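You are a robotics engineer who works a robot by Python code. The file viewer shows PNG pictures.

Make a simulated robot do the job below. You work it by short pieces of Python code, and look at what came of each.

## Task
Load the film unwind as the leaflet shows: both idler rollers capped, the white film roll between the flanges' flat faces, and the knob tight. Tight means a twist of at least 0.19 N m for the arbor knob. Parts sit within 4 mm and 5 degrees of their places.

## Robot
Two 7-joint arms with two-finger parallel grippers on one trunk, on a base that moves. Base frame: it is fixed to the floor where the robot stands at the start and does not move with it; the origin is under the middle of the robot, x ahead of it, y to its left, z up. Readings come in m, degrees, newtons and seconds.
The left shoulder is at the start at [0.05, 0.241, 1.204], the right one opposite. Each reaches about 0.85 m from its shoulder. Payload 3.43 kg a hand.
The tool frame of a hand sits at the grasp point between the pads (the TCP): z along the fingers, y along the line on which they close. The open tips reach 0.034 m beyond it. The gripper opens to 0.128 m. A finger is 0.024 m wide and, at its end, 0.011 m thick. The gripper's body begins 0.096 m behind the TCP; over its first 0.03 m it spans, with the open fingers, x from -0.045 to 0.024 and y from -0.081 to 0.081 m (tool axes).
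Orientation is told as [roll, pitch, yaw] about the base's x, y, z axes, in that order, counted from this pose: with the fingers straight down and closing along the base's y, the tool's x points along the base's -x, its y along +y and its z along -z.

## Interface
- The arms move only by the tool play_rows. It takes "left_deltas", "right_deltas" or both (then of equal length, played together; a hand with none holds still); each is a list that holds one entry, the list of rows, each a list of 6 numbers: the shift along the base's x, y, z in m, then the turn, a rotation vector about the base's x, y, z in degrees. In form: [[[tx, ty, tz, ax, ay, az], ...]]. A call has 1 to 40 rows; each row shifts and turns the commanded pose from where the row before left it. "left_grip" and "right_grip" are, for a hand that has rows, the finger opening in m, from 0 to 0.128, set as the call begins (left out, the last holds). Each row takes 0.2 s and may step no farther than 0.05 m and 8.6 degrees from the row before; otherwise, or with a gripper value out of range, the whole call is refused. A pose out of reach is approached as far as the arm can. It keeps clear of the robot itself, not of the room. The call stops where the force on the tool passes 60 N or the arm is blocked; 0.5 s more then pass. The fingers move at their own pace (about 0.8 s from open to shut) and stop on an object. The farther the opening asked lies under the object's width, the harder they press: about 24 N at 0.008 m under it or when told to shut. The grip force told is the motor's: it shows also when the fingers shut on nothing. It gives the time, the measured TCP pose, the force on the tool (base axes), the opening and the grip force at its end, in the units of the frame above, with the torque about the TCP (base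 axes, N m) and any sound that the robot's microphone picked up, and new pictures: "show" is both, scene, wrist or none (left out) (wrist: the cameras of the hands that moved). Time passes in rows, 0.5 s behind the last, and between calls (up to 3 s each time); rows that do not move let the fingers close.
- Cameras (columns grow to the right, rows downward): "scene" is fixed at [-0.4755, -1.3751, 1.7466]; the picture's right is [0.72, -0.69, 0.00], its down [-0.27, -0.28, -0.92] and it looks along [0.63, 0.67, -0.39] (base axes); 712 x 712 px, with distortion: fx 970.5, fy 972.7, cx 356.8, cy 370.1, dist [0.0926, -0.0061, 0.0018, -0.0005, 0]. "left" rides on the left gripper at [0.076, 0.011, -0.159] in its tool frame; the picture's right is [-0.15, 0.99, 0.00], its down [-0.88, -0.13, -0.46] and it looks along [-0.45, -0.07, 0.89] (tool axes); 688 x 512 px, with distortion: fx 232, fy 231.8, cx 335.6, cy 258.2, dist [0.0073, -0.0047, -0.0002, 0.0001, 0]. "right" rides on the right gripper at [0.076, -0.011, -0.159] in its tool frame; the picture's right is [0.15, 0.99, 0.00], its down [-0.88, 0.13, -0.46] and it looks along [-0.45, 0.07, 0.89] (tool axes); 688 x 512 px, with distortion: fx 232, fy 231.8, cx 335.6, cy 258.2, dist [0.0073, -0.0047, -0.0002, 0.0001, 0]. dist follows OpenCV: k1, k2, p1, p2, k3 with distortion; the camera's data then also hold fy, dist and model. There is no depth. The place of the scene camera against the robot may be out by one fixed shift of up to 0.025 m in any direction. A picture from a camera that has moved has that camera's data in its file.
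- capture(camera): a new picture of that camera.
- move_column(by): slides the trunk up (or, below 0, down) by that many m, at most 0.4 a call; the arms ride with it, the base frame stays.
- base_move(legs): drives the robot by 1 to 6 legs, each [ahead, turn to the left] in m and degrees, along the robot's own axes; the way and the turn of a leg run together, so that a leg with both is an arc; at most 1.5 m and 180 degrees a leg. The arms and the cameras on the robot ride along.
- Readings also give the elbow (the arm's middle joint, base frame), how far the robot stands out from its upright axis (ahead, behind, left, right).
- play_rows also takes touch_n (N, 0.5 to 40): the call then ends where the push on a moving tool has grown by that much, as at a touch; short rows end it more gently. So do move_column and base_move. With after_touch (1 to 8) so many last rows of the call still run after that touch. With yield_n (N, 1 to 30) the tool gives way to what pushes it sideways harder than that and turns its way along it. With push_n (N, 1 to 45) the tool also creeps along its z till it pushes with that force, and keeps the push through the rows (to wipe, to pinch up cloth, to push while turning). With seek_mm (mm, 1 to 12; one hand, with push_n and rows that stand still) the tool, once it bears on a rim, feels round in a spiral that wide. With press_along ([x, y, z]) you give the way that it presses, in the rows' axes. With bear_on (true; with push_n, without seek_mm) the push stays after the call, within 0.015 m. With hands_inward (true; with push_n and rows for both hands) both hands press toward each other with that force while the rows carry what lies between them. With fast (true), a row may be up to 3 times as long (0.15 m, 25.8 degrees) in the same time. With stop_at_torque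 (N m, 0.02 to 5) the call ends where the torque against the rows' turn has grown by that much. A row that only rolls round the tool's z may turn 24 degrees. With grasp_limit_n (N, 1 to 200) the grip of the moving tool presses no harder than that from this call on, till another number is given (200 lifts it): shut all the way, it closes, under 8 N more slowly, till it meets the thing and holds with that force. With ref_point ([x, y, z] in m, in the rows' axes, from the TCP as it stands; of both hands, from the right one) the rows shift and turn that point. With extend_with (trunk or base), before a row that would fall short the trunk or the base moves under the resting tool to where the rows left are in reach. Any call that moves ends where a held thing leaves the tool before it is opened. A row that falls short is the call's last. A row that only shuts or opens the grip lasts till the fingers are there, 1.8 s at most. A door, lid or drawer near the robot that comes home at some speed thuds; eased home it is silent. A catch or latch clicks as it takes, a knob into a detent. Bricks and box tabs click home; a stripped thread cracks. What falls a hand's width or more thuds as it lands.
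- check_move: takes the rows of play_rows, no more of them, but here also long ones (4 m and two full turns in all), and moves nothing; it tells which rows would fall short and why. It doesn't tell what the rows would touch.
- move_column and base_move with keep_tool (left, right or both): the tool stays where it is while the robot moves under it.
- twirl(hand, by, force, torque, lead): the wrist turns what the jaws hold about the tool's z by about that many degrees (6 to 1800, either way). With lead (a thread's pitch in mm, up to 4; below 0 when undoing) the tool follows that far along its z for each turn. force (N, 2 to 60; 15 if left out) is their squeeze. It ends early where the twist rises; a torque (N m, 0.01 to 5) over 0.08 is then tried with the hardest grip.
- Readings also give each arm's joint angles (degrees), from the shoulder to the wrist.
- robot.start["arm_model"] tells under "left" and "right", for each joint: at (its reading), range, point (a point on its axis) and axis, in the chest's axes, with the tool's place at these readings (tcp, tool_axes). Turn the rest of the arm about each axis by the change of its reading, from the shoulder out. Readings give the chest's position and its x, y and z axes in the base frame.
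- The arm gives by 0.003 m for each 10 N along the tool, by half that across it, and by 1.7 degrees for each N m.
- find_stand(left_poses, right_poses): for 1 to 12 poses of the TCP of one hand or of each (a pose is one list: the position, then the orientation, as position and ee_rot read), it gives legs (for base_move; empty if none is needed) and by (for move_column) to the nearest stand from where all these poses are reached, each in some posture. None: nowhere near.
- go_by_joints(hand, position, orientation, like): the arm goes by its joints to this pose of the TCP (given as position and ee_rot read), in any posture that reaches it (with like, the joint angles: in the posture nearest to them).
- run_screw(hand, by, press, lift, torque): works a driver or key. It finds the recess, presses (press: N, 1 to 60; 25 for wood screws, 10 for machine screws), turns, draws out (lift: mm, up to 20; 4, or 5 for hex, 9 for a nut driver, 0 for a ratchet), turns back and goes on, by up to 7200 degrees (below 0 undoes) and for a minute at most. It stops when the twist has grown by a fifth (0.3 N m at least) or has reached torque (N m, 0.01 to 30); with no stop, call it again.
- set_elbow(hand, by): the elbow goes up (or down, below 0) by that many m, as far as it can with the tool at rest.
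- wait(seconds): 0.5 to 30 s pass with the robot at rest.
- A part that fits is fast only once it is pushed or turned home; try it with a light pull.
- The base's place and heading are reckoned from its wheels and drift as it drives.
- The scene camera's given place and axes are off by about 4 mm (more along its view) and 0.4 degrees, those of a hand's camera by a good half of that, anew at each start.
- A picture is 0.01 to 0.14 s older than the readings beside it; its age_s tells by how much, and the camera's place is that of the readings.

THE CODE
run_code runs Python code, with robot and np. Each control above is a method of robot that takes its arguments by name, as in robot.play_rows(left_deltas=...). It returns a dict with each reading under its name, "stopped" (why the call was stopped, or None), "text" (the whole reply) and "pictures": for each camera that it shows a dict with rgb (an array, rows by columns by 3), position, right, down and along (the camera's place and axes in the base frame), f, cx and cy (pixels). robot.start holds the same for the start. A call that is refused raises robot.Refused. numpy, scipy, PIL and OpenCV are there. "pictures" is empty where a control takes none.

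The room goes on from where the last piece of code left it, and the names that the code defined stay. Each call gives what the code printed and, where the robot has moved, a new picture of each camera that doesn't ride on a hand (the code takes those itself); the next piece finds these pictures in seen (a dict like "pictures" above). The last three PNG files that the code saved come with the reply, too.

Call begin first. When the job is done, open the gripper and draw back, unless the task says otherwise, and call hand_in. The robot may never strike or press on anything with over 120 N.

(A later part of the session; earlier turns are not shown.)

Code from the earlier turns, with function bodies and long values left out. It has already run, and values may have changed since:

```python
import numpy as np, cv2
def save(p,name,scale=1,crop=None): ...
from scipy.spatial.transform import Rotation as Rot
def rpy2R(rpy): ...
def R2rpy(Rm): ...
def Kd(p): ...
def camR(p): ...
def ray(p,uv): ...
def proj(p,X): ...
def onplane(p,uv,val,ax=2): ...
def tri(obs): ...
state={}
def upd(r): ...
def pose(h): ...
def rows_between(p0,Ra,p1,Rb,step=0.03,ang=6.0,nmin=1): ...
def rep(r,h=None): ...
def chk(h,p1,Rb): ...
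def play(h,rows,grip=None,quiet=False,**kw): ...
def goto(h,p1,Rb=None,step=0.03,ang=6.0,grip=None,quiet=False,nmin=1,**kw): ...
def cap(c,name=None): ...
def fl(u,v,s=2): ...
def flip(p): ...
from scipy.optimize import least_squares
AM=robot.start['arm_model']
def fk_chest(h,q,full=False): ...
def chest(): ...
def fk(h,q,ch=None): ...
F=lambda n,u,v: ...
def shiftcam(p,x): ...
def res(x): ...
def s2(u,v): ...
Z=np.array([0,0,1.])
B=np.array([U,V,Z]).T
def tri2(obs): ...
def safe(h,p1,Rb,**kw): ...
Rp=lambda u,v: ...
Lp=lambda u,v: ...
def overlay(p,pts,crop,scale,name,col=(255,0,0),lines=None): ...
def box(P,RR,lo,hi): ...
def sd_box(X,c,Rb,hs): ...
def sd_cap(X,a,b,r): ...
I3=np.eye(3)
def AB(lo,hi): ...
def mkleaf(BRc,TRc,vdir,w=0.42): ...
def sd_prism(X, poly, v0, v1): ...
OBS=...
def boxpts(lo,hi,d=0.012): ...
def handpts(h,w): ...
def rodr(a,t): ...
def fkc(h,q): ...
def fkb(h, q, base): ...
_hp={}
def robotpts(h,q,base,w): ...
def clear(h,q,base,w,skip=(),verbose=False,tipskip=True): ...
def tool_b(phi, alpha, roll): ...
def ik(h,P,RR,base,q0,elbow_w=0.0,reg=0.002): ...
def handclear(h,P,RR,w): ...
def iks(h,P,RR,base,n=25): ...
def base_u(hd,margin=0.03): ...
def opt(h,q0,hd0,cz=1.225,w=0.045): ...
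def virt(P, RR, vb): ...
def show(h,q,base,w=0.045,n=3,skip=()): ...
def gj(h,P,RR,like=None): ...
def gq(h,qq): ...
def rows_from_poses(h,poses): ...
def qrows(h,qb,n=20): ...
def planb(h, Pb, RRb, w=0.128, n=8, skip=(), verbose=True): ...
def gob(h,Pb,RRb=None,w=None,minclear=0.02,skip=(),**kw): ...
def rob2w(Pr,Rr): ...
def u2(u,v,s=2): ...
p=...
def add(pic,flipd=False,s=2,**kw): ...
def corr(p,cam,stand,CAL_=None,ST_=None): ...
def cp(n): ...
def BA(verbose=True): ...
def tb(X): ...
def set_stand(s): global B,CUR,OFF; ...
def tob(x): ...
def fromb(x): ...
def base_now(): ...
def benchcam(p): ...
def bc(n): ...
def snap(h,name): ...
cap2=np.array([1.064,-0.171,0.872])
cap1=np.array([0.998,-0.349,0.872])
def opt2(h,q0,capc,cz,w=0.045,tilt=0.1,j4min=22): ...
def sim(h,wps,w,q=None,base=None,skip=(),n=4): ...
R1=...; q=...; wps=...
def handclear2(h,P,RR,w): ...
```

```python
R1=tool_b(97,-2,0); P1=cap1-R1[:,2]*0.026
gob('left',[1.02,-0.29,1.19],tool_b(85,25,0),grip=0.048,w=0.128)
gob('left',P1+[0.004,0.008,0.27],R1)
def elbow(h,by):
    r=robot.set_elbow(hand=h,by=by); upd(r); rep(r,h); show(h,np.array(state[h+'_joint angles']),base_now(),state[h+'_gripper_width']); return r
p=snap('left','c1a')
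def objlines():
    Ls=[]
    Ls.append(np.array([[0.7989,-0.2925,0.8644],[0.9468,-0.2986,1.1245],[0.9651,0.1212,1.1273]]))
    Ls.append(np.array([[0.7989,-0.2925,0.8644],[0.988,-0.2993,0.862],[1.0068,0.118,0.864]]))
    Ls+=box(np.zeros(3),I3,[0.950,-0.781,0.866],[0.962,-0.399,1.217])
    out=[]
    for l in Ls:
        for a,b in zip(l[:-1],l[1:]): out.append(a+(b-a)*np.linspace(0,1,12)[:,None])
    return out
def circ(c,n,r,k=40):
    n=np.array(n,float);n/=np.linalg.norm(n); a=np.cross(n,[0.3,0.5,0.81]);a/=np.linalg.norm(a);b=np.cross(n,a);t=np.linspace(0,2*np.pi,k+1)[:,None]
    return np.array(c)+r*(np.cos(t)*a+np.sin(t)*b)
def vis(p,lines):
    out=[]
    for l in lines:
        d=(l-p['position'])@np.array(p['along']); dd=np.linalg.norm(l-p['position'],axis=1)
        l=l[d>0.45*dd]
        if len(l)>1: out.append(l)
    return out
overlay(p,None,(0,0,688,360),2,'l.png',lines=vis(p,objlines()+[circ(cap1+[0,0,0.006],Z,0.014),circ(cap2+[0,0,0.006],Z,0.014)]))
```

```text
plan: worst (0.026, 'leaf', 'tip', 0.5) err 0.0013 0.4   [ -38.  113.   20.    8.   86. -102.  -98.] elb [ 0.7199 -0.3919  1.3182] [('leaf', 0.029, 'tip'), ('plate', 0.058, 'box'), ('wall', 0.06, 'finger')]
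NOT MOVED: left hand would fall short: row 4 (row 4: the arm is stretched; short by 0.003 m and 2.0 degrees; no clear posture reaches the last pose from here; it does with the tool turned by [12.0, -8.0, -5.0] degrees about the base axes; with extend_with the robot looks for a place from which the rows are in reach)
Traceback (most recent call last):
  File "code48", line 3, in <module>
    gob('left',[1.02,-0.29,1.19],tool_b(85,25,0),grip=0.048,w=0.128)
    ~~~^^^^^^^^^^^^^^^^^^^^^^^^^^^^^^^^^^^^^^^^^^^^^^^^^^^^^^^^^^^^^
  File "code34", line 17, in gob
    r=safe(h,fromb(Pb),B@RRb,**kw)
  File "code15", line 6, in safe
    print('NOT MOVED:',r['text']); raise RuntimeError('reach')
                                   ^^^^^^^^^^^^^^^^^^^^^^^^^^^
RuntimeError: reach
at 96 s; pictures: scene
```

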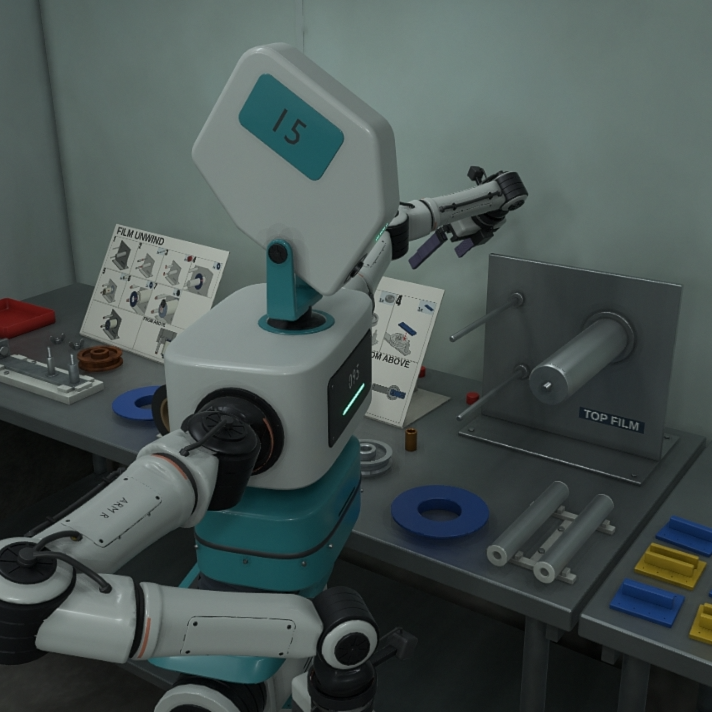

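```python
def elbow(h,by):
    r=robot.set_elbow(hand=h,by=by); upd(r); rep(r,h); show(h,np.array(state[h+'_joint angles']),base_now(),state[h+'_gripper_width']); return r
def grip(h,w,n=1,**kw):
    return play(h,[[0.]*6]*n,grip=w,**kw)
def objlines():
    Ls=[]
    Ls.append(np.array([[0.7989,-0.2925,0.8644],[0.9468,-0.2986,1.1245],[0.9651,0.1212,1.1273]]))
    Ls.append(np.array([[0.7989,-0.2925,0.8644],[0.988,-0.2993,0.862],[1.0068,0.118,0.864]]))
    Ls+=box(np.zeros(3),I3,[0.950,-0.781,0.866],[0.962,-0.399,1.217])
    out=[]
    for l in Ls:
        for a,b in zip(l[:-1],l[1:]): out.append(a+(b-a)*np.linspace(0,1,12)[:,None])
    return out
def circ(c,n,r,k=40):
    n=np.array(n,float);n/=np.linalg.norm(n); a=np.cross(n,[0.3,0.5,0.81]);a/=np.linalg.norm(a);b=np.cross(n,a);t=np.linspace(0,2*np.pi,k+1)[:,None]
    return np.array(c)+r*(np.cos(t)*a+np.sin(t)*b)
def vis(p,lines):
    out=[]
    for l in lines:
        d=(l-p['position'])@np.array(p['along']); dd=np.linalg.norm(l-p['position'],axis=1)
        l=l[d>0.45*dd]
        if len(l)>1: out.append(l)
    return out
grip('left',0.048)
gob('left',[1.005,-0.29,1.175],tool_b(85,25,0))
gob('left',P1+[0.0,0.008,0.255],R1)
p=snap('left','c1a')
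overlay(p,None,(0,0,688,360),2,'l.png',lines=vis(p,objlines()+[circ(cap1+[0,0,0.006],Z,0.014),circ(cap2+[0,0,0.006],Z,0.014)]))
```

```text
left p [1.0615, -0.027, 1.1786] rot [0.0, 47.8, -94.0] F [-0.1, 0.4, -1.7] T [-0.03, 0.01, -0.01] w 0.0477 gf 0.0 J [13.4, 102.9, -16.0, 46.9, 52.3, -101.8, -88.7]
  | left joints allow a turn about the tool's z of: [80.0, -280.0] | stops so far: 1
plan: worst (0.025, 'leaf', 'tip', 1.0) err 0.0 0.0   [  -4.  105.    7.   33.   71. -108.  -85.] elb [ 0.7128 -0.3237  1.3131] [('leaf', 0.025, 'tip'), ('plate', 0.044, 'box'), ('wall', 0.084, 'body')]
left p [1.0418, -0.0816, 1.1744] rot [-0.4, 24.9, -83.6] F [0.2, 0.3, 0.1] T [-0.01, -0.01, -0.07] w 0.0477 gf 0.1 J [-5.7, 105.2, 9.4, 33.1, 69.8, -108.4, -85.6]
  | left joints allow a turn about the tool's z of: [80.0, -260.0] | stops so far: 1
   [  -6.  105.    9.   33.   70. -108.  -86.] elb [ 0.7135 -0.3256  1.3119] [('leaf', 0.025, 'tip'), ('plate', 0.043, 'box'), ('wall', 0.084, 'body')]
plan: worst (0.017, 'leaf', 'tip', 0.62) err 0.0 0.0   [   8.  100.   17.   30.   75. -110.  -74.] elb [ 0.7142 -0.3077  1.2895] [('leaf', 0.036, 'tip'), ('plate', 0.041, 'finger'), ('wall', 0.087, 'body')]
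Traceback (most recent call last):
  File "code49", line 27, in <module>
    gob('left',P1+[0.0,0.008,0.255],R1)
    ~~~^^^^^^^^^^^^^^^^^^^^^^^^^^^^^^^^
  File "code34", line 16, in gob
    if c<minclear or e>0.003: raise RuntimeError('plan')
                              ^^^^^^^^^^^^^^^^^^^^^^^^^^
RuntimeError: plan
at 98 s; pictures: scene
```

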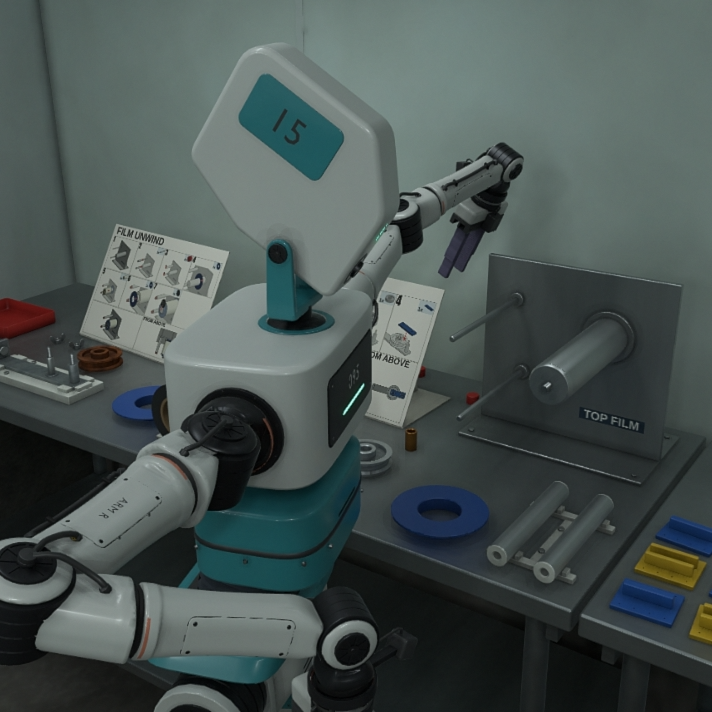

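```python
gob('left',P1+[0.0,0.008,0.272],R1)
p=snap('left','c1a')
overlay(p,None,(0,0,688,360),2,'l.png',lines=vis(p,objlines()+[circ(cap1+[0,0,0.006],Z,0.014),circ(cap2+[0,0,0.006],Z,0.014)]))
```

```text
plan: worst (0.023, 'leaf', 'tip', 0.25) err 0.0 0.0   [  -2.  103.   20.   25.   81. -109.  -76.] elb [ 0.7129 -0.3187  1.3081] [('leaf', 0.039, 'tip'), ('plate', 0.041, 'finger'), ('wall', 0.087, 'body')]
left p [1.0445, -0.1299, 1.1715] rot [0.1, -2.0, -70.8] F [0.5, 0.6, 0.4] T [-0.01, 0.01, 0.01] w 0.0477 gf 0.0 J [-0.9, 103.2, 20.1, 25.3, 80.2, -109.4, -75.1]
  | left joints allow a turn about the tool's z of: [90.0, -240.0] | stops so far: 1
   [  -1.  103.   20.   25.   80. -109.  -75.] elb [ 0.7129 -0.3174  1.307 ] [('leaf', 0.039, 'tip'), ('plate', 0.041, 'finger'), ('wall', 0.087, 'body')]
at 100 s; pictures: scene, l.png
```

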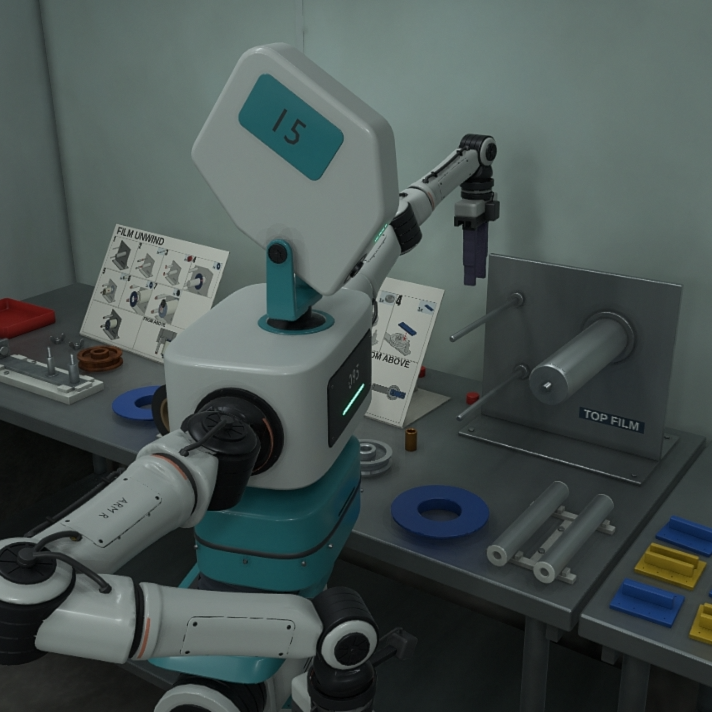

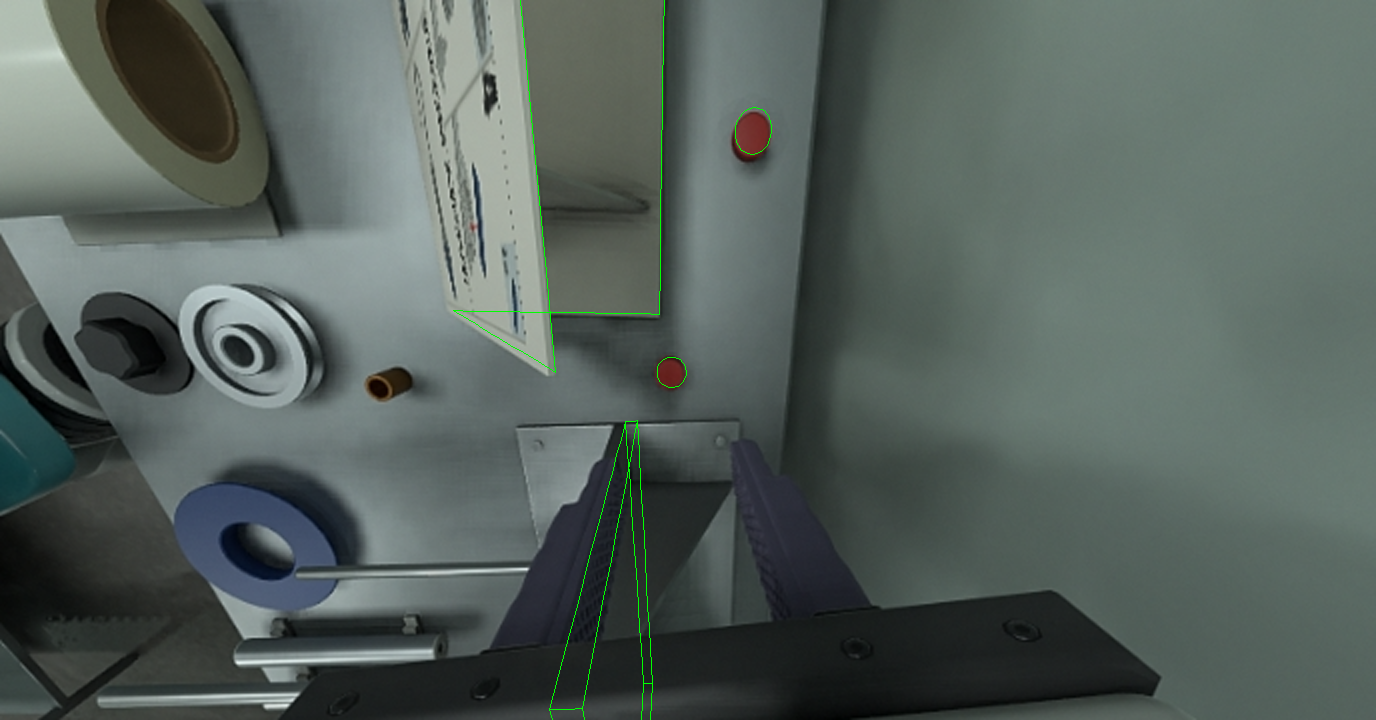

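```python
print(onplane(p,u2(613,423),0.866),onplane(p,u2(640,423),0.866),onplane(p,u2(551,375),1.1245),onplane(p,u2(517,426),0.866))
OBS['plate']=lambda X:sd_box(X,*AB([0.938,-0.781,0.857],[0.960,-0.399,1.217]))
LEAF=mkleaf([0.7989,-0.2935,0.8644],[0.946,-0.301,1.1245],[0.044,1,0])
gob('left',P1+[0.004,0.010,0.20],R1,minclear=0.015,touch_n=5,step=0.02)
gob('left',P1+[0.006,0.008,0.15],R1,minclear=0.015,touch_n=5,step=0.02)
p=snap('left','c1b')
overlay(p,None,(0,0,688,360),2,'l.png',lines=vis(p,objlines()+[circ(cap1+[0,0,0.006],Z,0.014),circ(cap2+[0,0,0.006],Z,0.014)]))
s=snap('scene','s1'); save(s,'s.png',4,crop=(370,180,560,440))
```

```text
[ 0.9372 -0.4011  0.866 ] [ 0.965  -0.4017  0.866 ] [ 0.9447 -0.2998  1.1245] [ 0.8384 -0.4022  0.866 ]
plan: worst (0.023, 'plate', 'box', 0.75) err 0.0 0.0   [  24.   85.   32.   37.   41. -115.  -77.] elb [ 0.7227 -0.3169  1.2206] [('plate', 0.024, 'box'), ('leaf', 0.029, 'finger'), ('wall', 0.083, 'body')]
left p [1.0466, -0.1276, 1.0973] rot [0.1, -1.7, -70.8] F [0.0, -1.0, 0.5] T [0.02, -0.01, -0.01] w 0.0477 gf 0.1 J [20.6, 83.9, 36.0, 38.2, 39.2, -115.3, -76.4]
  | left joints allow a turn about the tool's z of: [90.0, -250.0] | stops so far: 1
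   [  21.   84.   36.   38.   39. -115.  -76.] elb [ 0.7225 -0.3169  1.2155] [('plate', 0.022, 'box'), ('leaf', 0.03, 'finger'), ('wall', 0.084, 'body')]
plan: worst (0.023, 'plate', 'box', 0.38) err 0.0 0.0   [  13.   78.   47.   40.   34. -113.  -78.] elb [ 0.72   -0.3204  1.1826] [('plate', 0.024, 'box'), ('leaf', 0.029, 'body'), ('standgus', 0.074, 'box')]
left p [1.0509, -0.1291, 1.0472] rot [-0.2, -1.9, -71.2] F [0.5, -0.2, 1.5] T [0.01, -0.01, -0.01] w 0.0477 gf 0.1 J [16.9, 77.4, 44.8, 39.5, 31.8, -112.7, -78.5]
  | left joints allow a turn about the tool's z of: [90.0, -260.0] | stops so far: 1
   [  17.   77.   45.   40.   32. -113.  -78.] elb [ 0.721  -0.3244  1.1824] [('plate', 0.024, 'box'), ('leaf', 0.029, 'body'), ('standgus', 0.074, 'box')]
at 106 s; pictures: scene, l.png, s.png
```

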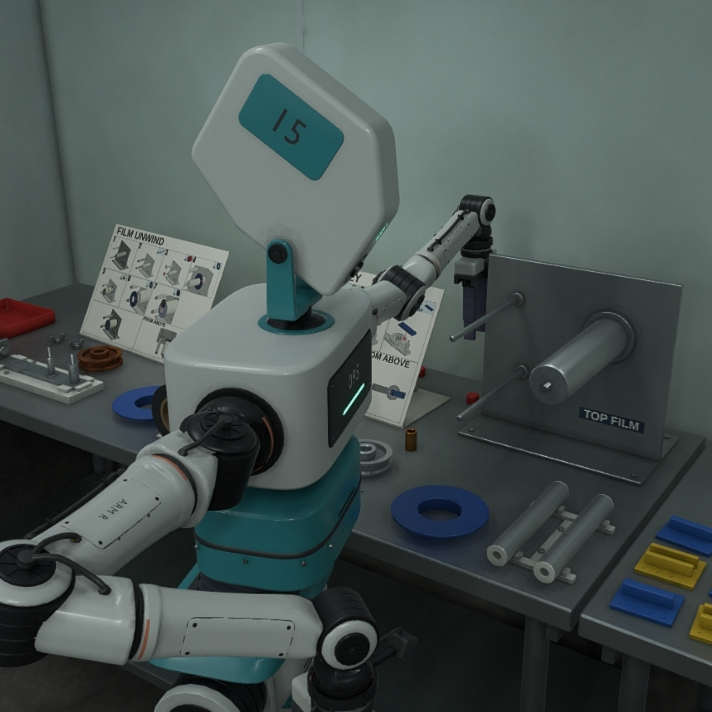

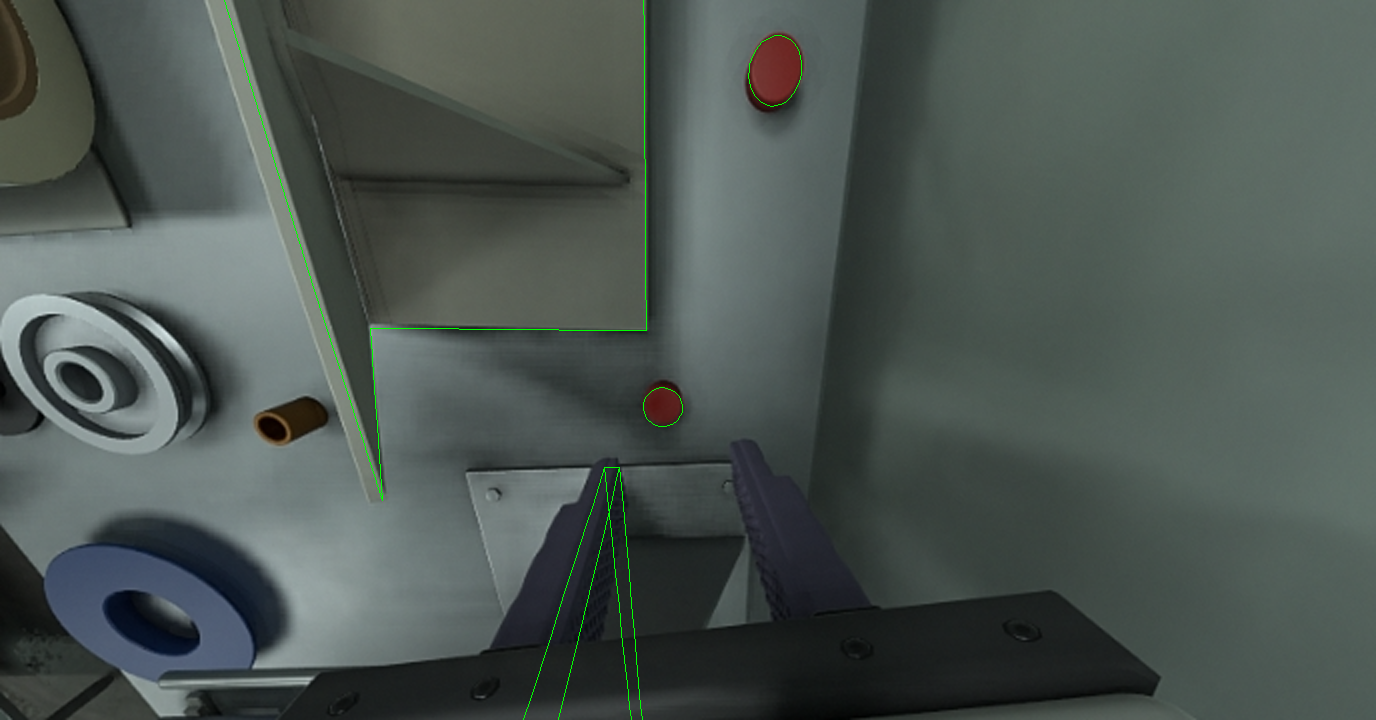

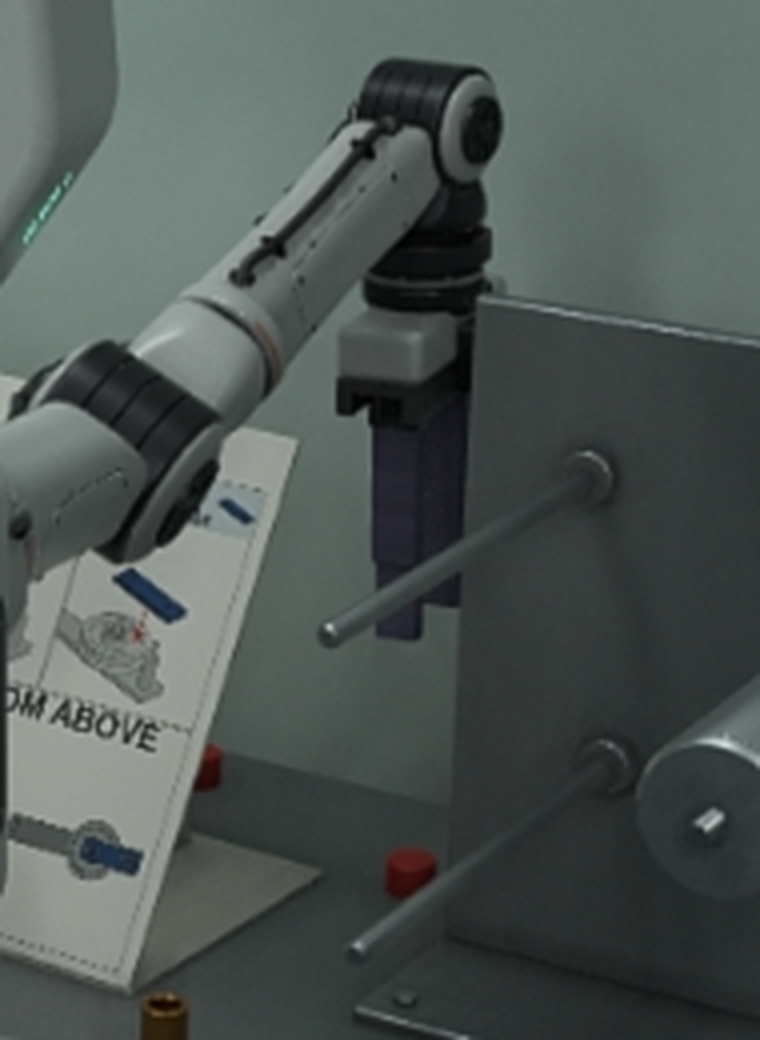

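```python
print(onplane(p,u2(663,407),0.878),onplane(p,u2(776,69),0.878))
wps=[(P1+[du,dv,dz],R1) for dz,du,dv in ((0.1,0.006,0.005),(0.05,0.003,0.003),(0.025,0.0,0.001),(0,0,0))]
q=sim('left',wps,0.048,n=2)
```

```text
[ 0.9984 -0.349   0.878 ] [ 1.0645 -0.1701  0.878 ]
[ 1.0039 -0.3431  0.998 ] (0.021, 'leaf', 'body') e 0.0   [  12.   71.   52.   42.   28. -109.  -79.] elb [ 0.7144 -0.3266  1.1494] [('leaf', 0.021, 'body'), ('plate', 0.022, 'box'), ('standgus', 0.067, 'box')]
[ 1.0009 -0.3451  0.948 ] (0.019, 'plate', 'box') e 0.0   [   8.   66.   54.   43.   27. -105.  -79.] elb [ 0.7058 -0.3282  1.1219] [('plate', 0.019, 'box'), ('leaf', 0.022, 'fore'), ('standbase', 0.059, 'tip')]
[ 0.9979 -0.3471  0.923 ] (0.008, 'leaf', 'fore') e 0.0   [   7.   63.   55.   43.   27. -103.  -79.] elb [ 0.7006 -0.3292  1.1085] [('leaf', 0.008, 'fore'), ('plate', 0.015, 'box'), ('standbase', 0.04, 'tip')]
[ 0.9979 -0.3481  0.898 ] (0.002, 'leaf', 'fore') e 0.0   [  8.  62.  54.  41.  26. -99. -80.] elb [ 0.6981 -0.3319  1.1015] [('leaf', 0.002, 'fore'), ('plate', 0.015, 'box'), ('standbase', 0.032, 'tip')]
at 106 s; pictures: none, as the robot has not moved
```

```python
def ik_el(h,P,RR,base,q0,ez=None,ev=None):
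    lo,hi=np.array(AM[h]['range']).T; q0=np.clip(q0,lo+0.1,hi-0.1)
    def f(q):
        p,r,pts,_=fkb(h,q,base); ex=[(pts[3][2]-ez)*5] if ez is not None else [(pts[3][1]-ev)*5]
        return np.r_[(p-P)*100,Rot.from_matrix(r@RR.T).as_rotvec()*20,(q-q0)*0.0002,ex]
    s=least_squares(f,q0,bounds=(lo,hi),max_nfev=100); p,r,pts,_=fkb(h,s.x,base)
    return s.x,np.linalg.norm(p-P)
for dz in (0.05,0.0):
    qq=np.array([8,62,54,41,26,-99,-80.])
    for ev in (-0.33,-0.345,-0.36,-0.375,-0.39):
        qq,e=ik_el('left',P1+[0,0,dz],R1,base_now(),qq,ev=ev); print(dz,round(e,4),end=''); show('left',qq,base_now(),0.048)
```

```text
0.05 0.0   [   9.   65.   55.   45.   26. -106.  -79.] elb [ 0.704  -0.33    1.1163] [('plate', 0.015, 'box'), ('leaf', 0.022, 'cam'), ('standbase', 0.057, 'tip')]
0.05 0.0   [  15.   63.   58.   45.   16. -107.  -82.] elb [ 0.7051 -0.345   1.1114] [('plate', 0.015, 'box'), ('leaf', 0.022, 'cam'), ('pinU', 0.057, 'elbow')]
0.05 0.0   [  22.   61.   61.   45.    7. -108.  -86.] elb [ 0.7063 -0.36    1.109 ] [('plate', 0.015, 'box'), ('leaf', 0.022, 'cam'), ('pinU', 0.042, 'elbow')]
0.05 0.0   [  27.   60.   64.   45.   -2. -108.  -90.] elb [ 0.7078 -0.375   1.109 ] [('plate', 0.015, 'box'), ('leaf', 0.022, 'cam'), ('pinU', 0.027, 'elbow')]
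0.05 0.0   [  33.   58.   67.   45.  -12. -108.  -93.] elb [ 0.7094 -0.39    1.1113] [('plate', 0.012, 'fore'), ('pinU', 0.012, 'elbow'), ('leaf', 0.022, 'cam')]
0.0 0.0   [  7.  62.  53.  41.  28. -99. -79.] elb [ 0.698  -0.33    1.1024] [('leaf', 0.002, 'fore'), ('plate', 0.015, 'box'), ('standbase', 0.032, 'tip')]
0.0 0.0   [  13.   60.   58.   41.   17. -101.  -83.] elb [ 0.6985 -0.345   1.0968] [('leaf', 0.004, 'fore'), ('plate', 0.015, 'box'), ('standbase', 0.032, 'tip')]
0.0 0.0   [  19.   59.   62.   41.    8. -101.  -86.] elb [ 0.6995 -0.36    1.0941] [('leaf', 0.006, 'fore'), ('plate', 0.015, 'box'), ('standbase', 0.032, 'tip')]
0.0 0.0   [  24.   57.   66.   41.   -2. -101.  -90.] elb [ 0.7009 -0.375   1.0939] [('leaf', 0.008, 'fore'), ('plate', 0.015, 'box'), ('standbase', 0.032, 'tip')]
0.0 0.0   [  30.   56.   71.   41.  -12. -101.  -93.] elb [ 0.7028 -0.39    1.0964] [('leaf', 0.011, 'fore'), ('plate', 0.012, 'fore'), ('pinU', 0.018, 'elbow')]
at 106 s; pictures: none, as the robot has not moved
```

```python
for phi,al in ((97,-2),(90,-1),(90,0),(83,0),(83,1)):
  Rt=tool_b(phi,al,0); Pt=cap1-Rt[:,2]*0.026; print(phi,al)
  for q0 in ([19,59,62,41,8,-101,-86.],[-30,100,-30,41,150,-68,-80.]):
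    qq=np.array(q0,float)
    for ev in (-0.33,-0.36,-0.385):
        qq,e=ik_el('left',Pt,Rt,base_now(),qq,ev=ev); print(round(e,4),end=''); show('left',qq,base_now(),0.048)
```

```text
97 -2
0.0   [  7.  62.  53.  41.  28. -99. -79.] elb [ 0.698  -0.33    1.1024] [('leaf', 0.002, 'fore'), ('plate', 0.015, 'box'), ('standbase', 0.032, 'tip')]
0.0   [  19.   59.   62.   41.    8. -101.  -86.] elb [ 0.6995 -0.36    1.0941] [('leaf', 0.006, 'fore'), ('plate', 0.015, 'box'), ('standbase', 0.032, 'tip')]
0.0   [  28.   56.   69.   41.   -9. -101.  -92.] elb [ 0.7021 -0.385   1.0953] [('leaf', 0.01, 'fore'), ('plate', 0.013, 'fore'), ('pinU', 0.023, 'elbow')]
0.0   [-29. 100. -36.  41. 155. -61. -80.] elb [ 0.7245 -0.33    1.2607] [('leaf', 0.012, 'fore'), ('plate', 0.015, 'box'), ('standbase', 0.032, 'tip')]
0.0   [-37. 103. -36.  41. 164. -60. -83.] elb [ 0.7263 -0.3414  1.2648] [('leaf', 0.014, 'fore'), ('plate', 0.015, 'box'), ('standbase', 0.032, 'tip')]
0.0001   [-37. 103. -36.  41. 164. -60. -83.] elb [ 0.7263 -0.3415  1.2647] [('leaf', 0.014, 'fore'), ('plate', 0.015, 'box'), ('standbase', 0.032, 'tip')]
90 -1
0.0   [  7.  63.  51.  41.  29. -99. -85.] elb [ 0.6991 -0.33    1.1047] [('leaf', 0.005, 'fore'), ('plate', 0.011, 'box'), ('standbase', 0.036, 'tip')]
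0.0   [  19.   59.   60.   41.    8. -101.  -92.] elb [ 0.7002 -0.36    1.0955] [('leaf', 0.01, 'fore'), ('plate', 0.011, 'box'), ('standbase', 0.036, 'tip')]
0.0   [  28.   56.   68.   41.   -9. -101.  -98.] elb [ 0.7025 -0.385   1.096 ] [('plate', 0.01, 'fore'), ('leaf', 0.014, 'fore'), ('pinU', 0.023, 'elbow')]
0.0   [-30. 100. -34.  41. 152. -62. -85.] elb [ 0.7247 -0.33    1.2584] [('plate', 0.011, 'box'), ('leaf', 0.015, 'fore'), ('standbase', 0.036, 'tip')]
0.0   [-40. 103. -34.  41. 164. -61. -90.] elb [ 0.727  -0.3455  1.2642] [('plate', 0.011, 'box'), ('leaf', 0.018, 'fore'), ('standbase', 0.036, 'tip')]
0.0001   [-41. 103. -34.  41. 164. -61. -90.] elb [ 0.727  -0.3456  1.2641] [('plate', 0.011, 'box'), ('leaf', 0.018, 'fore'), ('standbase', 0.036, 'tip')]
90 0
0.0   [  7.  63.  50.  41.  29. -99. -85.] elb [ 0.6993 -0.33    1.1052] [('leaf', 0.009, 'fore'), ('plate', 0.009, 'box'), ('standbase', 0.036, 'tip')]
0.0   [  19.   59.   59.   41.    8. -101.  -92.] elb [ 0.7    -0.36    1.0952] [('plate', 0.009, 'box'), ('leaf', 0.014, 'fore'), ('standbase', 0.036, 'tip')]
0.0   [  28.   56.   67.   41.   -8. -101.  -97.] elb [ 0.702  -0.385   1.0951] [('plate', 0.006, 'fore'), ('leaf', 0.018, 'fore'), ('pinU', 0.024, 'elbow')]
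0.0   [-30. 100. -32.  41. 149. -62. -84.] elb [ 0.7247 -0.33    1.258 ] [('plate', 0.009, 'box'), ('leaf', 0.019, 'fore'), ('standbase', 0.036, 'tip')]
0.0   [-42. 104. -33.  41. 164. -60. -89.] elb [ 0.7275 -0.3493  1.2652] [('plate', 0.009, 'box'), ('leaf', 0.021, 'wrist'), ('standbase', 0.036, 'tip')]
0.0001   [-42. 104. -33.  41. 164. -60. -89.] elb [ 0.7275 -0.3494  1.2651] [('plate', 0.009, 'box'), ('leaf', 0.021, 'wrist'), ('standbase', 0.036, 'tip')]
83 0
0.0   [  7.  63.  50.  41.  29. -99. -92.] elb [ 0.6993 -0.33    1.1052] [('leaf', 0.009, 'fore'), ('plate', 0.009, 'box'), ('standbase', 0.032, 'tip')]
0.0   [  19.   59.   59.   41.    8. -101.  -99.] elb [ 0.7    -0.36    1.0952] [('plate', 0.009, 'box'), ('leaf', 0.014, 'fore'), ('standbase', 0.032, 'tip')]
0.0   [  28.   56.   67.   41.   -8. -101. -104.] elb [ 0.702  -0.385   1.0951] [('plate', 0.006, 'fore'), ('leaf', 0.018, 'fore'), ('pinU', 0.024, 'elbow')]
0.0   [-30. 100. -32.  41. 149. -62. -91.] elb [ 0.7247 -0.33    1.258 ] [('plate', 0.009, 'box'), ('leaf', 0.019, 'fore'), ('standbase', 0.032, 'tip')]
0.0   [-42. 104. -33.  41. 164. -60. -96.] elb [ 0.7275 -0.3493  1.2652] [('plate', 0.009, 'box'), ('leaf', 0.021, 'wrist'), ('standbase', 0.032, 'tip')]
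0.0001   [-42. 104. -33.  41. 164. -60. -96.] elb [ 0.7275 -0.3494  1.2651] [('plate', 0.009, 'box'), ('leaf', 0.021, 'wrist'), ('standbase', 0.032, 'tip')]
83 1
0.0   [  7.  63.  49.  42.  29. -99. -91.] elb [ 0.6991 -0.33    1.1047] [('plate', 0.006, 'box'), ('leaf', 0.012, 'fore'), ('standbase', 0.032, 'tip')]
0.0   [  18.   59.   58.   42.    9. -101.  -98.] elb [ 0.6995 -0.36    1.0941] [('plate', 0.006, 'box'), ('leaf', 0.018, 'fore'), ('standbase', 0.032, 'tip')]
0.0   [  27.   56.   65.   42.   -7. -101. -104.] elb [ 0.7012 -0.385   1.0933] [('plate', 0.003, 'fore'), ('leaf', 0.021, 'wrist'), ('pinU', 0.025, 'elbow')]
0.0   [-29. 100. -31.  42. 146. -62. -89.] elb [ 0.7247 -0.33    1.2583] [('plate', 0.006, 'box'), ('leaf', 0.022, 'fore'), ('standbase', 0.032, 'tip')]
0.0   [-43. 104. -33.  42. 164. -60. -95.] elb [ 0.7278 -0.3529  1.267 ] [('plate', 0.006, 'box'), ('leaf', 0.023, 'wrist'), ('standbase', 0.032, 'tip')]
0.0   [-44. 104. -33.  42. 164. -60. -95.] elb [ 0.7278 -0.353   1.2669] [('plate', 0.006, 'box'), ('leaf', 0.024, 'wrist'), ('standbase', 0.032, 'tip')]
at 106 s; pictures: none, as the robot has not moved
```

```python
R1=tool_b(97,-0.7,0); P1=cap1-R1[:,2]*0.026
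gob('left',P1+[0.006,0.007,0.10],R1,minclear=0.012,touch_n=5,step=0.02)
gob('left',P1+[0.004,0.004,0.06],R1,minclear=0.012,touch_n=5,step=0.02)
elbow('left',-0.008)
```

```text
plan: worst (0.02, 'leaf', 'body', 0.38) err 0.0 0.0   [  12.   72.   50.   42.   28. -109.  -79.] elb [ 0.7149 -0.3274  1.1506] [('plate', 0.022, 'box'), ('leaf', 0.022, 'body'), ('standgus', 0.067, 'box')]
left p [1.0516, -0.1287, 0.9998] rot [0.0, -1.3, -71.4] F [-0.6, 0.6, 0.4] T [0.0, -0.02, 0.03] w 0.0477 gf 0.0 J [12.5, 71.9, 50.2, 41.1, 28.3, -109.0, -79.2]
  | left joints allow a turn about the tool's z of: [100.0, -270.0] | stops so far: 1
   [  12.   72.   50.   41.   28. -109.  -79.] elb [ 0.7155 -0.3273  1.1528] [('leaf', 0.02, 'body'), ('plate', 0.024, 'box'), ('standgus', 0.068, 'box')]
plan: worst (0.019, 'plate', 'box', 1.0) err 0.0 0.0   [  10.   67.   52.   43.   27. -106.  -79.] elb [ 0.7085 -0.3295  1.1283] [('plate', 0.019, 'box'), ('leaf', 0.025, 'body'), ('standgus', 0.063, 'box')]
left p [1.0526, -0.1376, 0.9579] rot [0.0, -0.1, -71.3] F [0.7, 0.9, -0.3] T [0.0, 0.01, -0.02] w 0.0477 gf 0.0 J [10.8, 67.4, 50.2, 42.5, 27.1, -105.8, -78.1]
  | left joints allow a turn about the tool's z of: [100.0, -270.0] | stops so far: 1
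   [  11.   67.   50.   42.   27. -106.  -78.] elb [ 0.7092 -0.3317  1.1292] [('plate', 0.016, 'wrist'), ('leaf', 0.027, 'cam'), ('standgus', 0.058, 'box')]
left p [1.0526, -0.1378, 0.9584] rot [0.0, -0.3, -71.3] F [-0.3, 0.9, 0.1] T [-0.01, 0.02, 0.01] w 0.0477 gf 0.1 J [16.6, 65.8, 52.7, 42.6, 18.8, -107.4, -81.0]
  | stops so far: 1
   [  17.   66.   53.   43.   19. -107.  -81.] elb [ 0.7103 -0.3421  1.1226] [('plate', 0.018, 'fore'), ('leaf', 0.027, 'cam'), ('pinU', 0.058, 'elbow')]
at 111 s; pictures: scene
```

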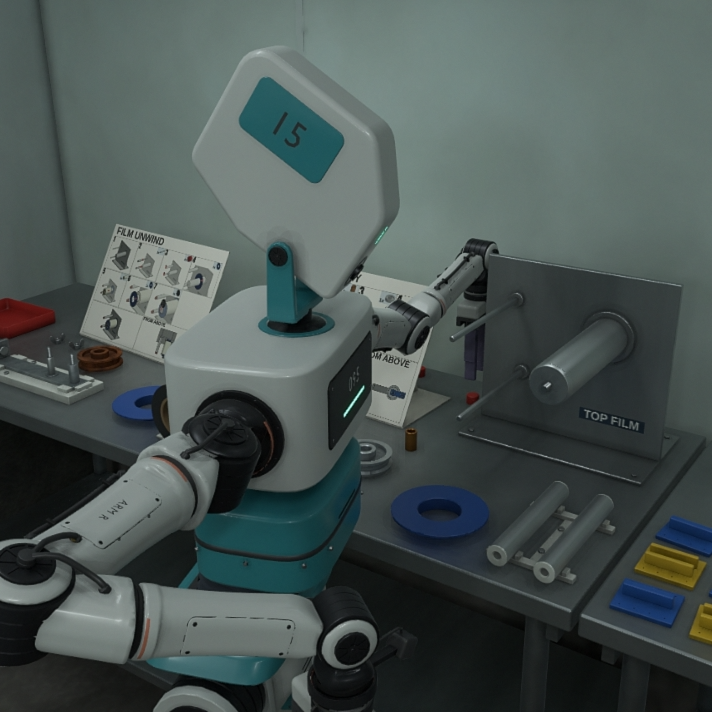

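```python
def poseb(h):
    P,RR=pose(h); return tob(P),B.T@RR
elbow('left',-0.005)
print(poseb('left')[0],P1)
p=snap('left','c1c')
def redblob(p,X,rad=25):
    uv=proj(p,X)[0]; im=p['rgb'].astype(float); m=((im[...,0]-im[...,1])>0.3*im[...,0])&(im[...,0]>35)
    yy,xx=np.mgrid[:m.shape[0],:m.shape[1]]; m&=(np.hypot(xx-uv[0],yy-uv[1])<rad)
    return np.array([xx[m].mean(),yy[m].mean()]),m.sum()
uv,n=redblob(p,cap1); print(uv,n,onplane(p,uv,0.869))
overlay(p,None,(200,100,480,330),4,'l.png',lines=vis(p,objlines()+[circ(cap1+[0,0,0.006],Z,0.014),circ(cap1+[0,0,-0.013],Z,0.014)]))
```

```text
left p [1.0524, -0.1375, 0.9582] rot [0.0, -0.2, -71.3] F [-0.2, -1.0, -0.2] T [0.02, 0.0, 0.02] w 0.0477 gf 0.0 J [16.6, 65.8, 52.6, 42.7, 18.8, -107.4, -80.9]
  | stops so far: 1
   [  17.   66.   53.   43.   19. -107.  -81.] elb [ 0.7103 -0.342   1.1226] [('plate', 0.017, 'fore'), ('leaf', 0.026, 'cam'), ('pinU', 0.058, 'elbow')]
[ 1.0038 -0.3483  0.9582] [ 0.998  -0.3487  0.898 ]
[331.7688 219.4452] 584 [ 0.9967 -0.35    0.869 ]
at 111 s; pictures: scene, l.png
```

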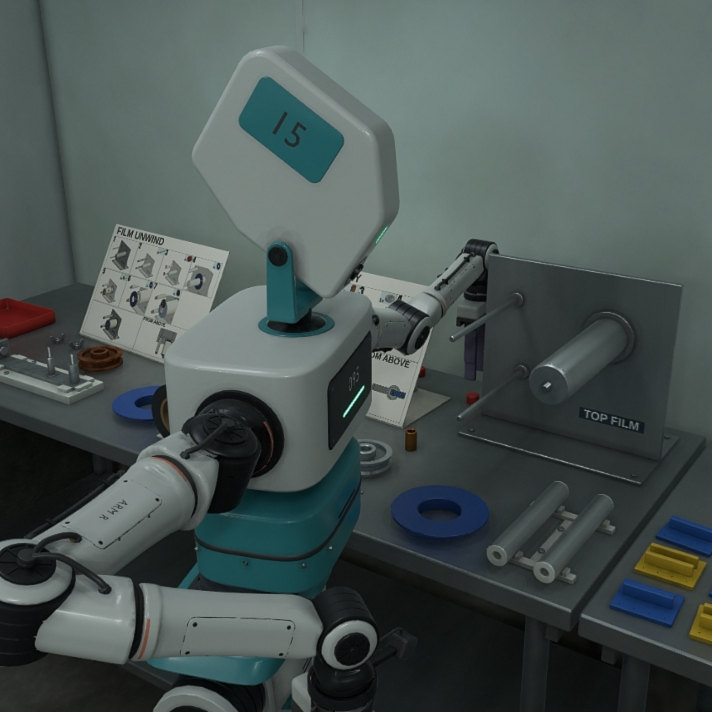

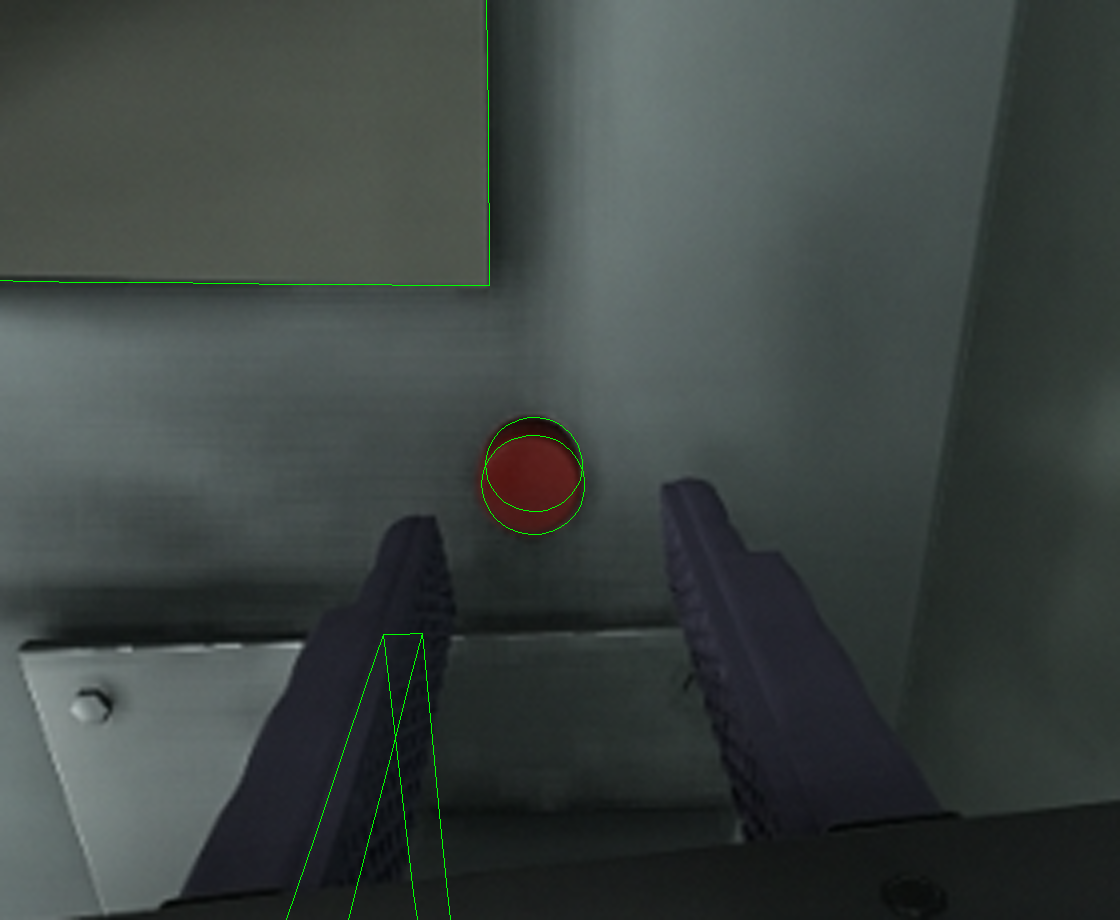

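```python
R1=tool_b(97,0,0)
gob('left',[0.998,-0.349,0.925],R1,minclear=0.008,touch_n=4,step=0.015)
print(poseb('left')[0])
gob('left',[0.9975,-0.349,0.899],R1,minclear=0.007,touch_n=4,step=0.01)
print(poseb('left')[0])
p=snap('left','c1d')
overlay(p,None,(200,100,480,330),4,'l.png',lines=vis(p,[circ(cap1+[0,0,0.006],Z,0.014),circ(cap1+[0,0,-0.013],Z,0.014)]))
s=snap('scene','s1'); save(s,'s.png',4,crop=(370,220,560,440))
```

```text
plan: worst (0.013, 'plate', 'wrist', 1.0) err 0.0 0.0   [  14.   62.   55.   44.   18. -105.  -81.] elb [ 0.7029 -0.3431  1.1037] [('plate', 0.013, 'wrist'), ('leaf', 0.017, 'fore'), ('standbase', 0.04, 'tip')]
left p [1.0455, -0.1384, 0.924] rot [0.0, -0.3, -71.3] F [0.9, -0.8, -0.5] T [0.04, 0.0, -0.02] w 0.0477 gf 0.1 J [13.0, 61.9, 55.7, 44.4, 18.2, -104.9, -80.9]
  | left joints allow a turn about the tool's z of: [100.0, -280.0] | stops so far: 1
   [  13.   62.   56.   44.   18. -105.  -81.] elb [ 0.7016 -0.3414  1.1015] [('plate', 0.013, 'box'), ('leaf', 0.015, 'fore'), ('standbase', 0.041, 'tip')]
[ 0.9969 -0.3478  0.924 ]
plan: worst (0.011, 'leaf', 'fore', 0.75) err 0.0 0.0   [  13.   61.   55.   42.   18. -101.  -81.] elb [ 0.6995 -0.3445  1.0955] [('leaf', 0.011, 'fore'), ('plate', 0.013, 'wrist'), ('standbase', 0.032, 'tip')]
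left p [1.0466, -0.1389, 0.9002] rot [0.0, -0.1, -70.7] F [0.0, -0.3, 0.0] T [0.0, -0.01, -0.02] w 0.0477 gf 0.1 J [13.1, 60.8, 55.1, 41.7, 18.0, -101.3, -80.8]
  | left joints allow a turn about the tool's z of: [100.0, -270.0] | stops so far: 1
   [  13.   61.   55.   42.   18. -101.  -81.] elb [ 0.6997 -0.3439  1.0963] [('leaf', 0.01, 'fore'), ('plate', 0.014, 'box'), ('standbase', 0.033, 'tip')]
[ 0.9979 -0.3485  0.9002]
at 114 s; pictures: scene, l.png, s.png
```

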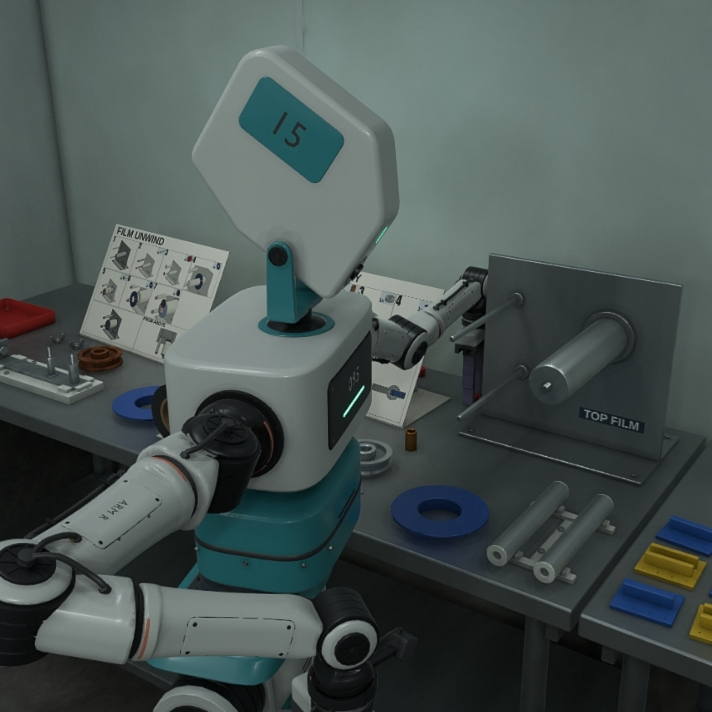

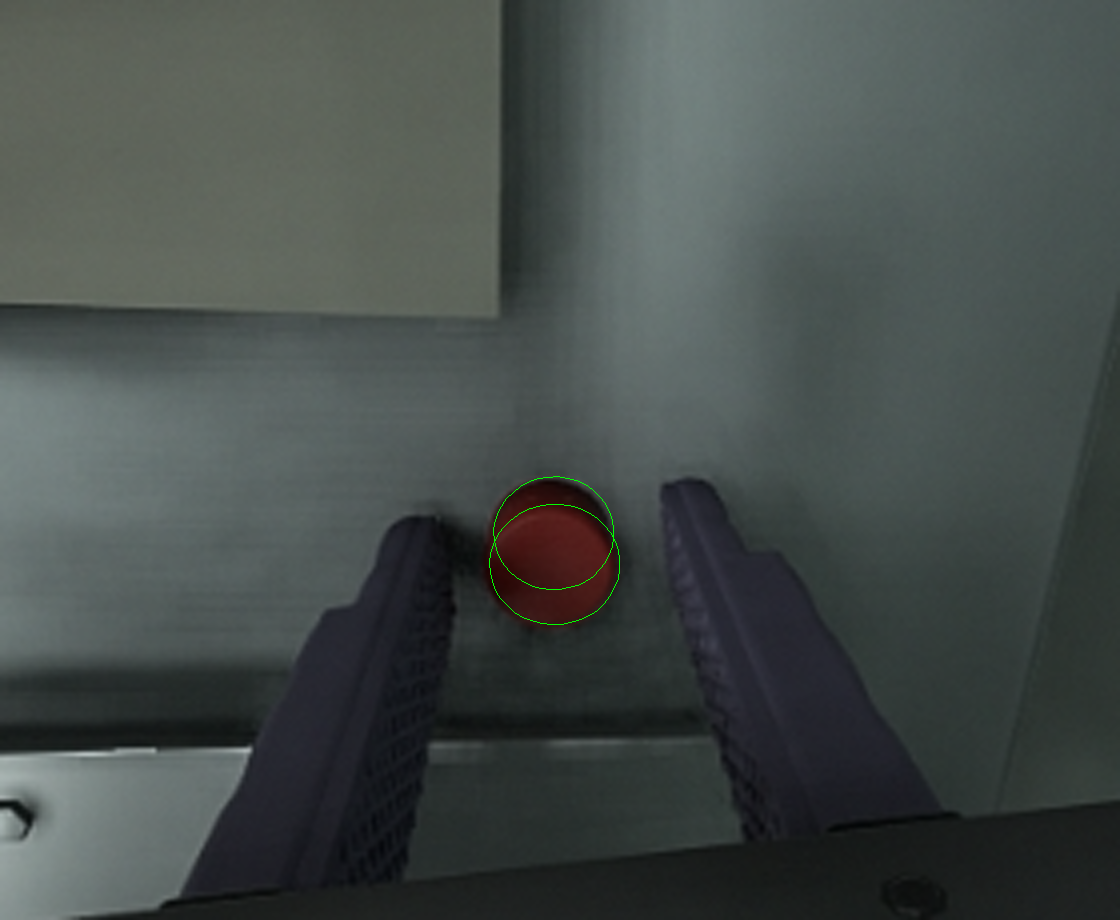

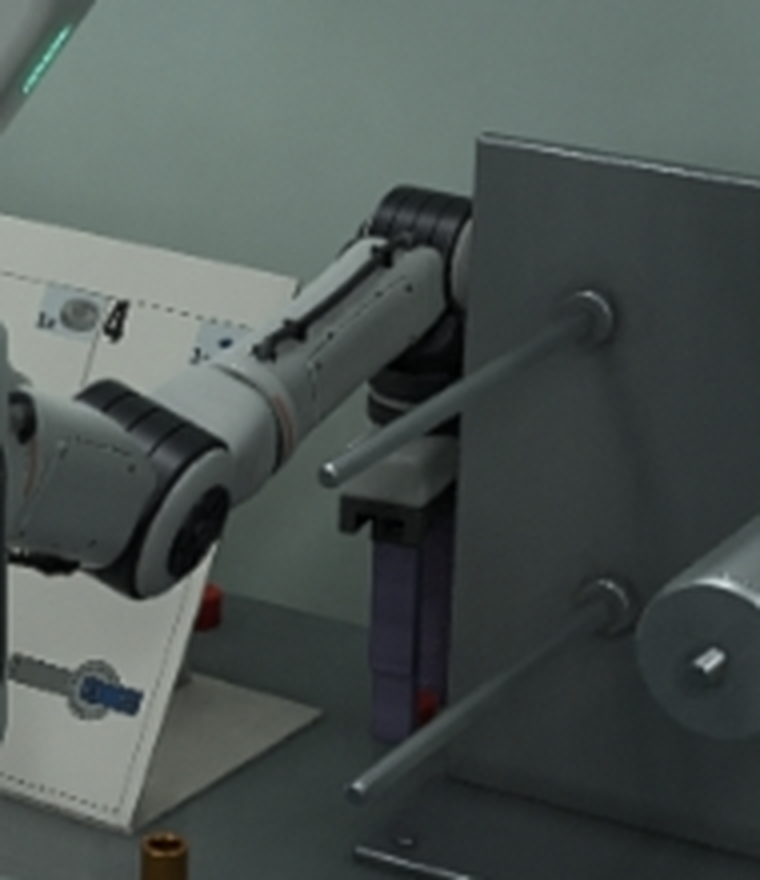

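```python
grip('left',0.0,n=1,grasp_limit_n=15)
grip('left',0.0,n=3)
gob('left',[1.0,-0.348,0.94],R1,minclear=0.007,step=0.01)
p=snap('left','c1e'); save(p,'l.png',4,crop=(200,100,480,330))
```

```text
left p [1.0462, -0.1392, 0.8995] rot [0.1, 0.0, -70.7] F [0.6, 0.3, 0.7] T [0.0, -0.03, -0.01] w 0.027 gf 13.4 J [13.1, 60.7, 54.9, 41.8, 17.9, -101.2, -80.6]
  | left joints allow a turn about the tool's z of: [100.0, -270.0] | stops so far: 1
left p [1.0462, -0.1393, 0.8994] rot [0.1, 0.0, -70.7] F [-0.3, -0.2, -0.8] T [0.0, -0.01, 0.0] w 0.0269 gf 13.3 J [13.1, 60.7, 54.9, 41.8, 17.9, -101.2, -80.6]
  | left joints allow a turn about the tool's z of: [100.0, -270.0] | stops so far: 1
plan: worst (0.012, 'leaf', 'fore', 0.12) err 0.0 0.0   [  15.   64.   54.   43.   19. -106.  -81.] elb [ 0.7063 -0.3423  1.112 ] [('plate', 0.015, 'wrist'), ('leaf', 0.024, 'fore'), ('standbase', 0.052, 'tip')]
left p [1.0486, -0.1379, 0.9407] rot [0.0, 0.0, -71.3] F [-0.2, -0.2, 0.1] T [-0.02, -0.01, 0.0] w 0.0269 gf 12.8 J [14.8, 64.0, 53.8, 43.1, 18.7, -105.7, -80.8]
  | left joints allow a turn about the tool's z of: [100.0, -270.0] | stops so far: 1
   [  15.   64.   54.   43.   19. -106.  -81.] elb [ 0.7064 -0.3418  1.1127] [('plate', 0.016, 'wrist'), ('leaf', 0.023, 'fore'), ('standbase', 0.052, 'tip')]
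at 118 s; pictures: scene, l.png
```

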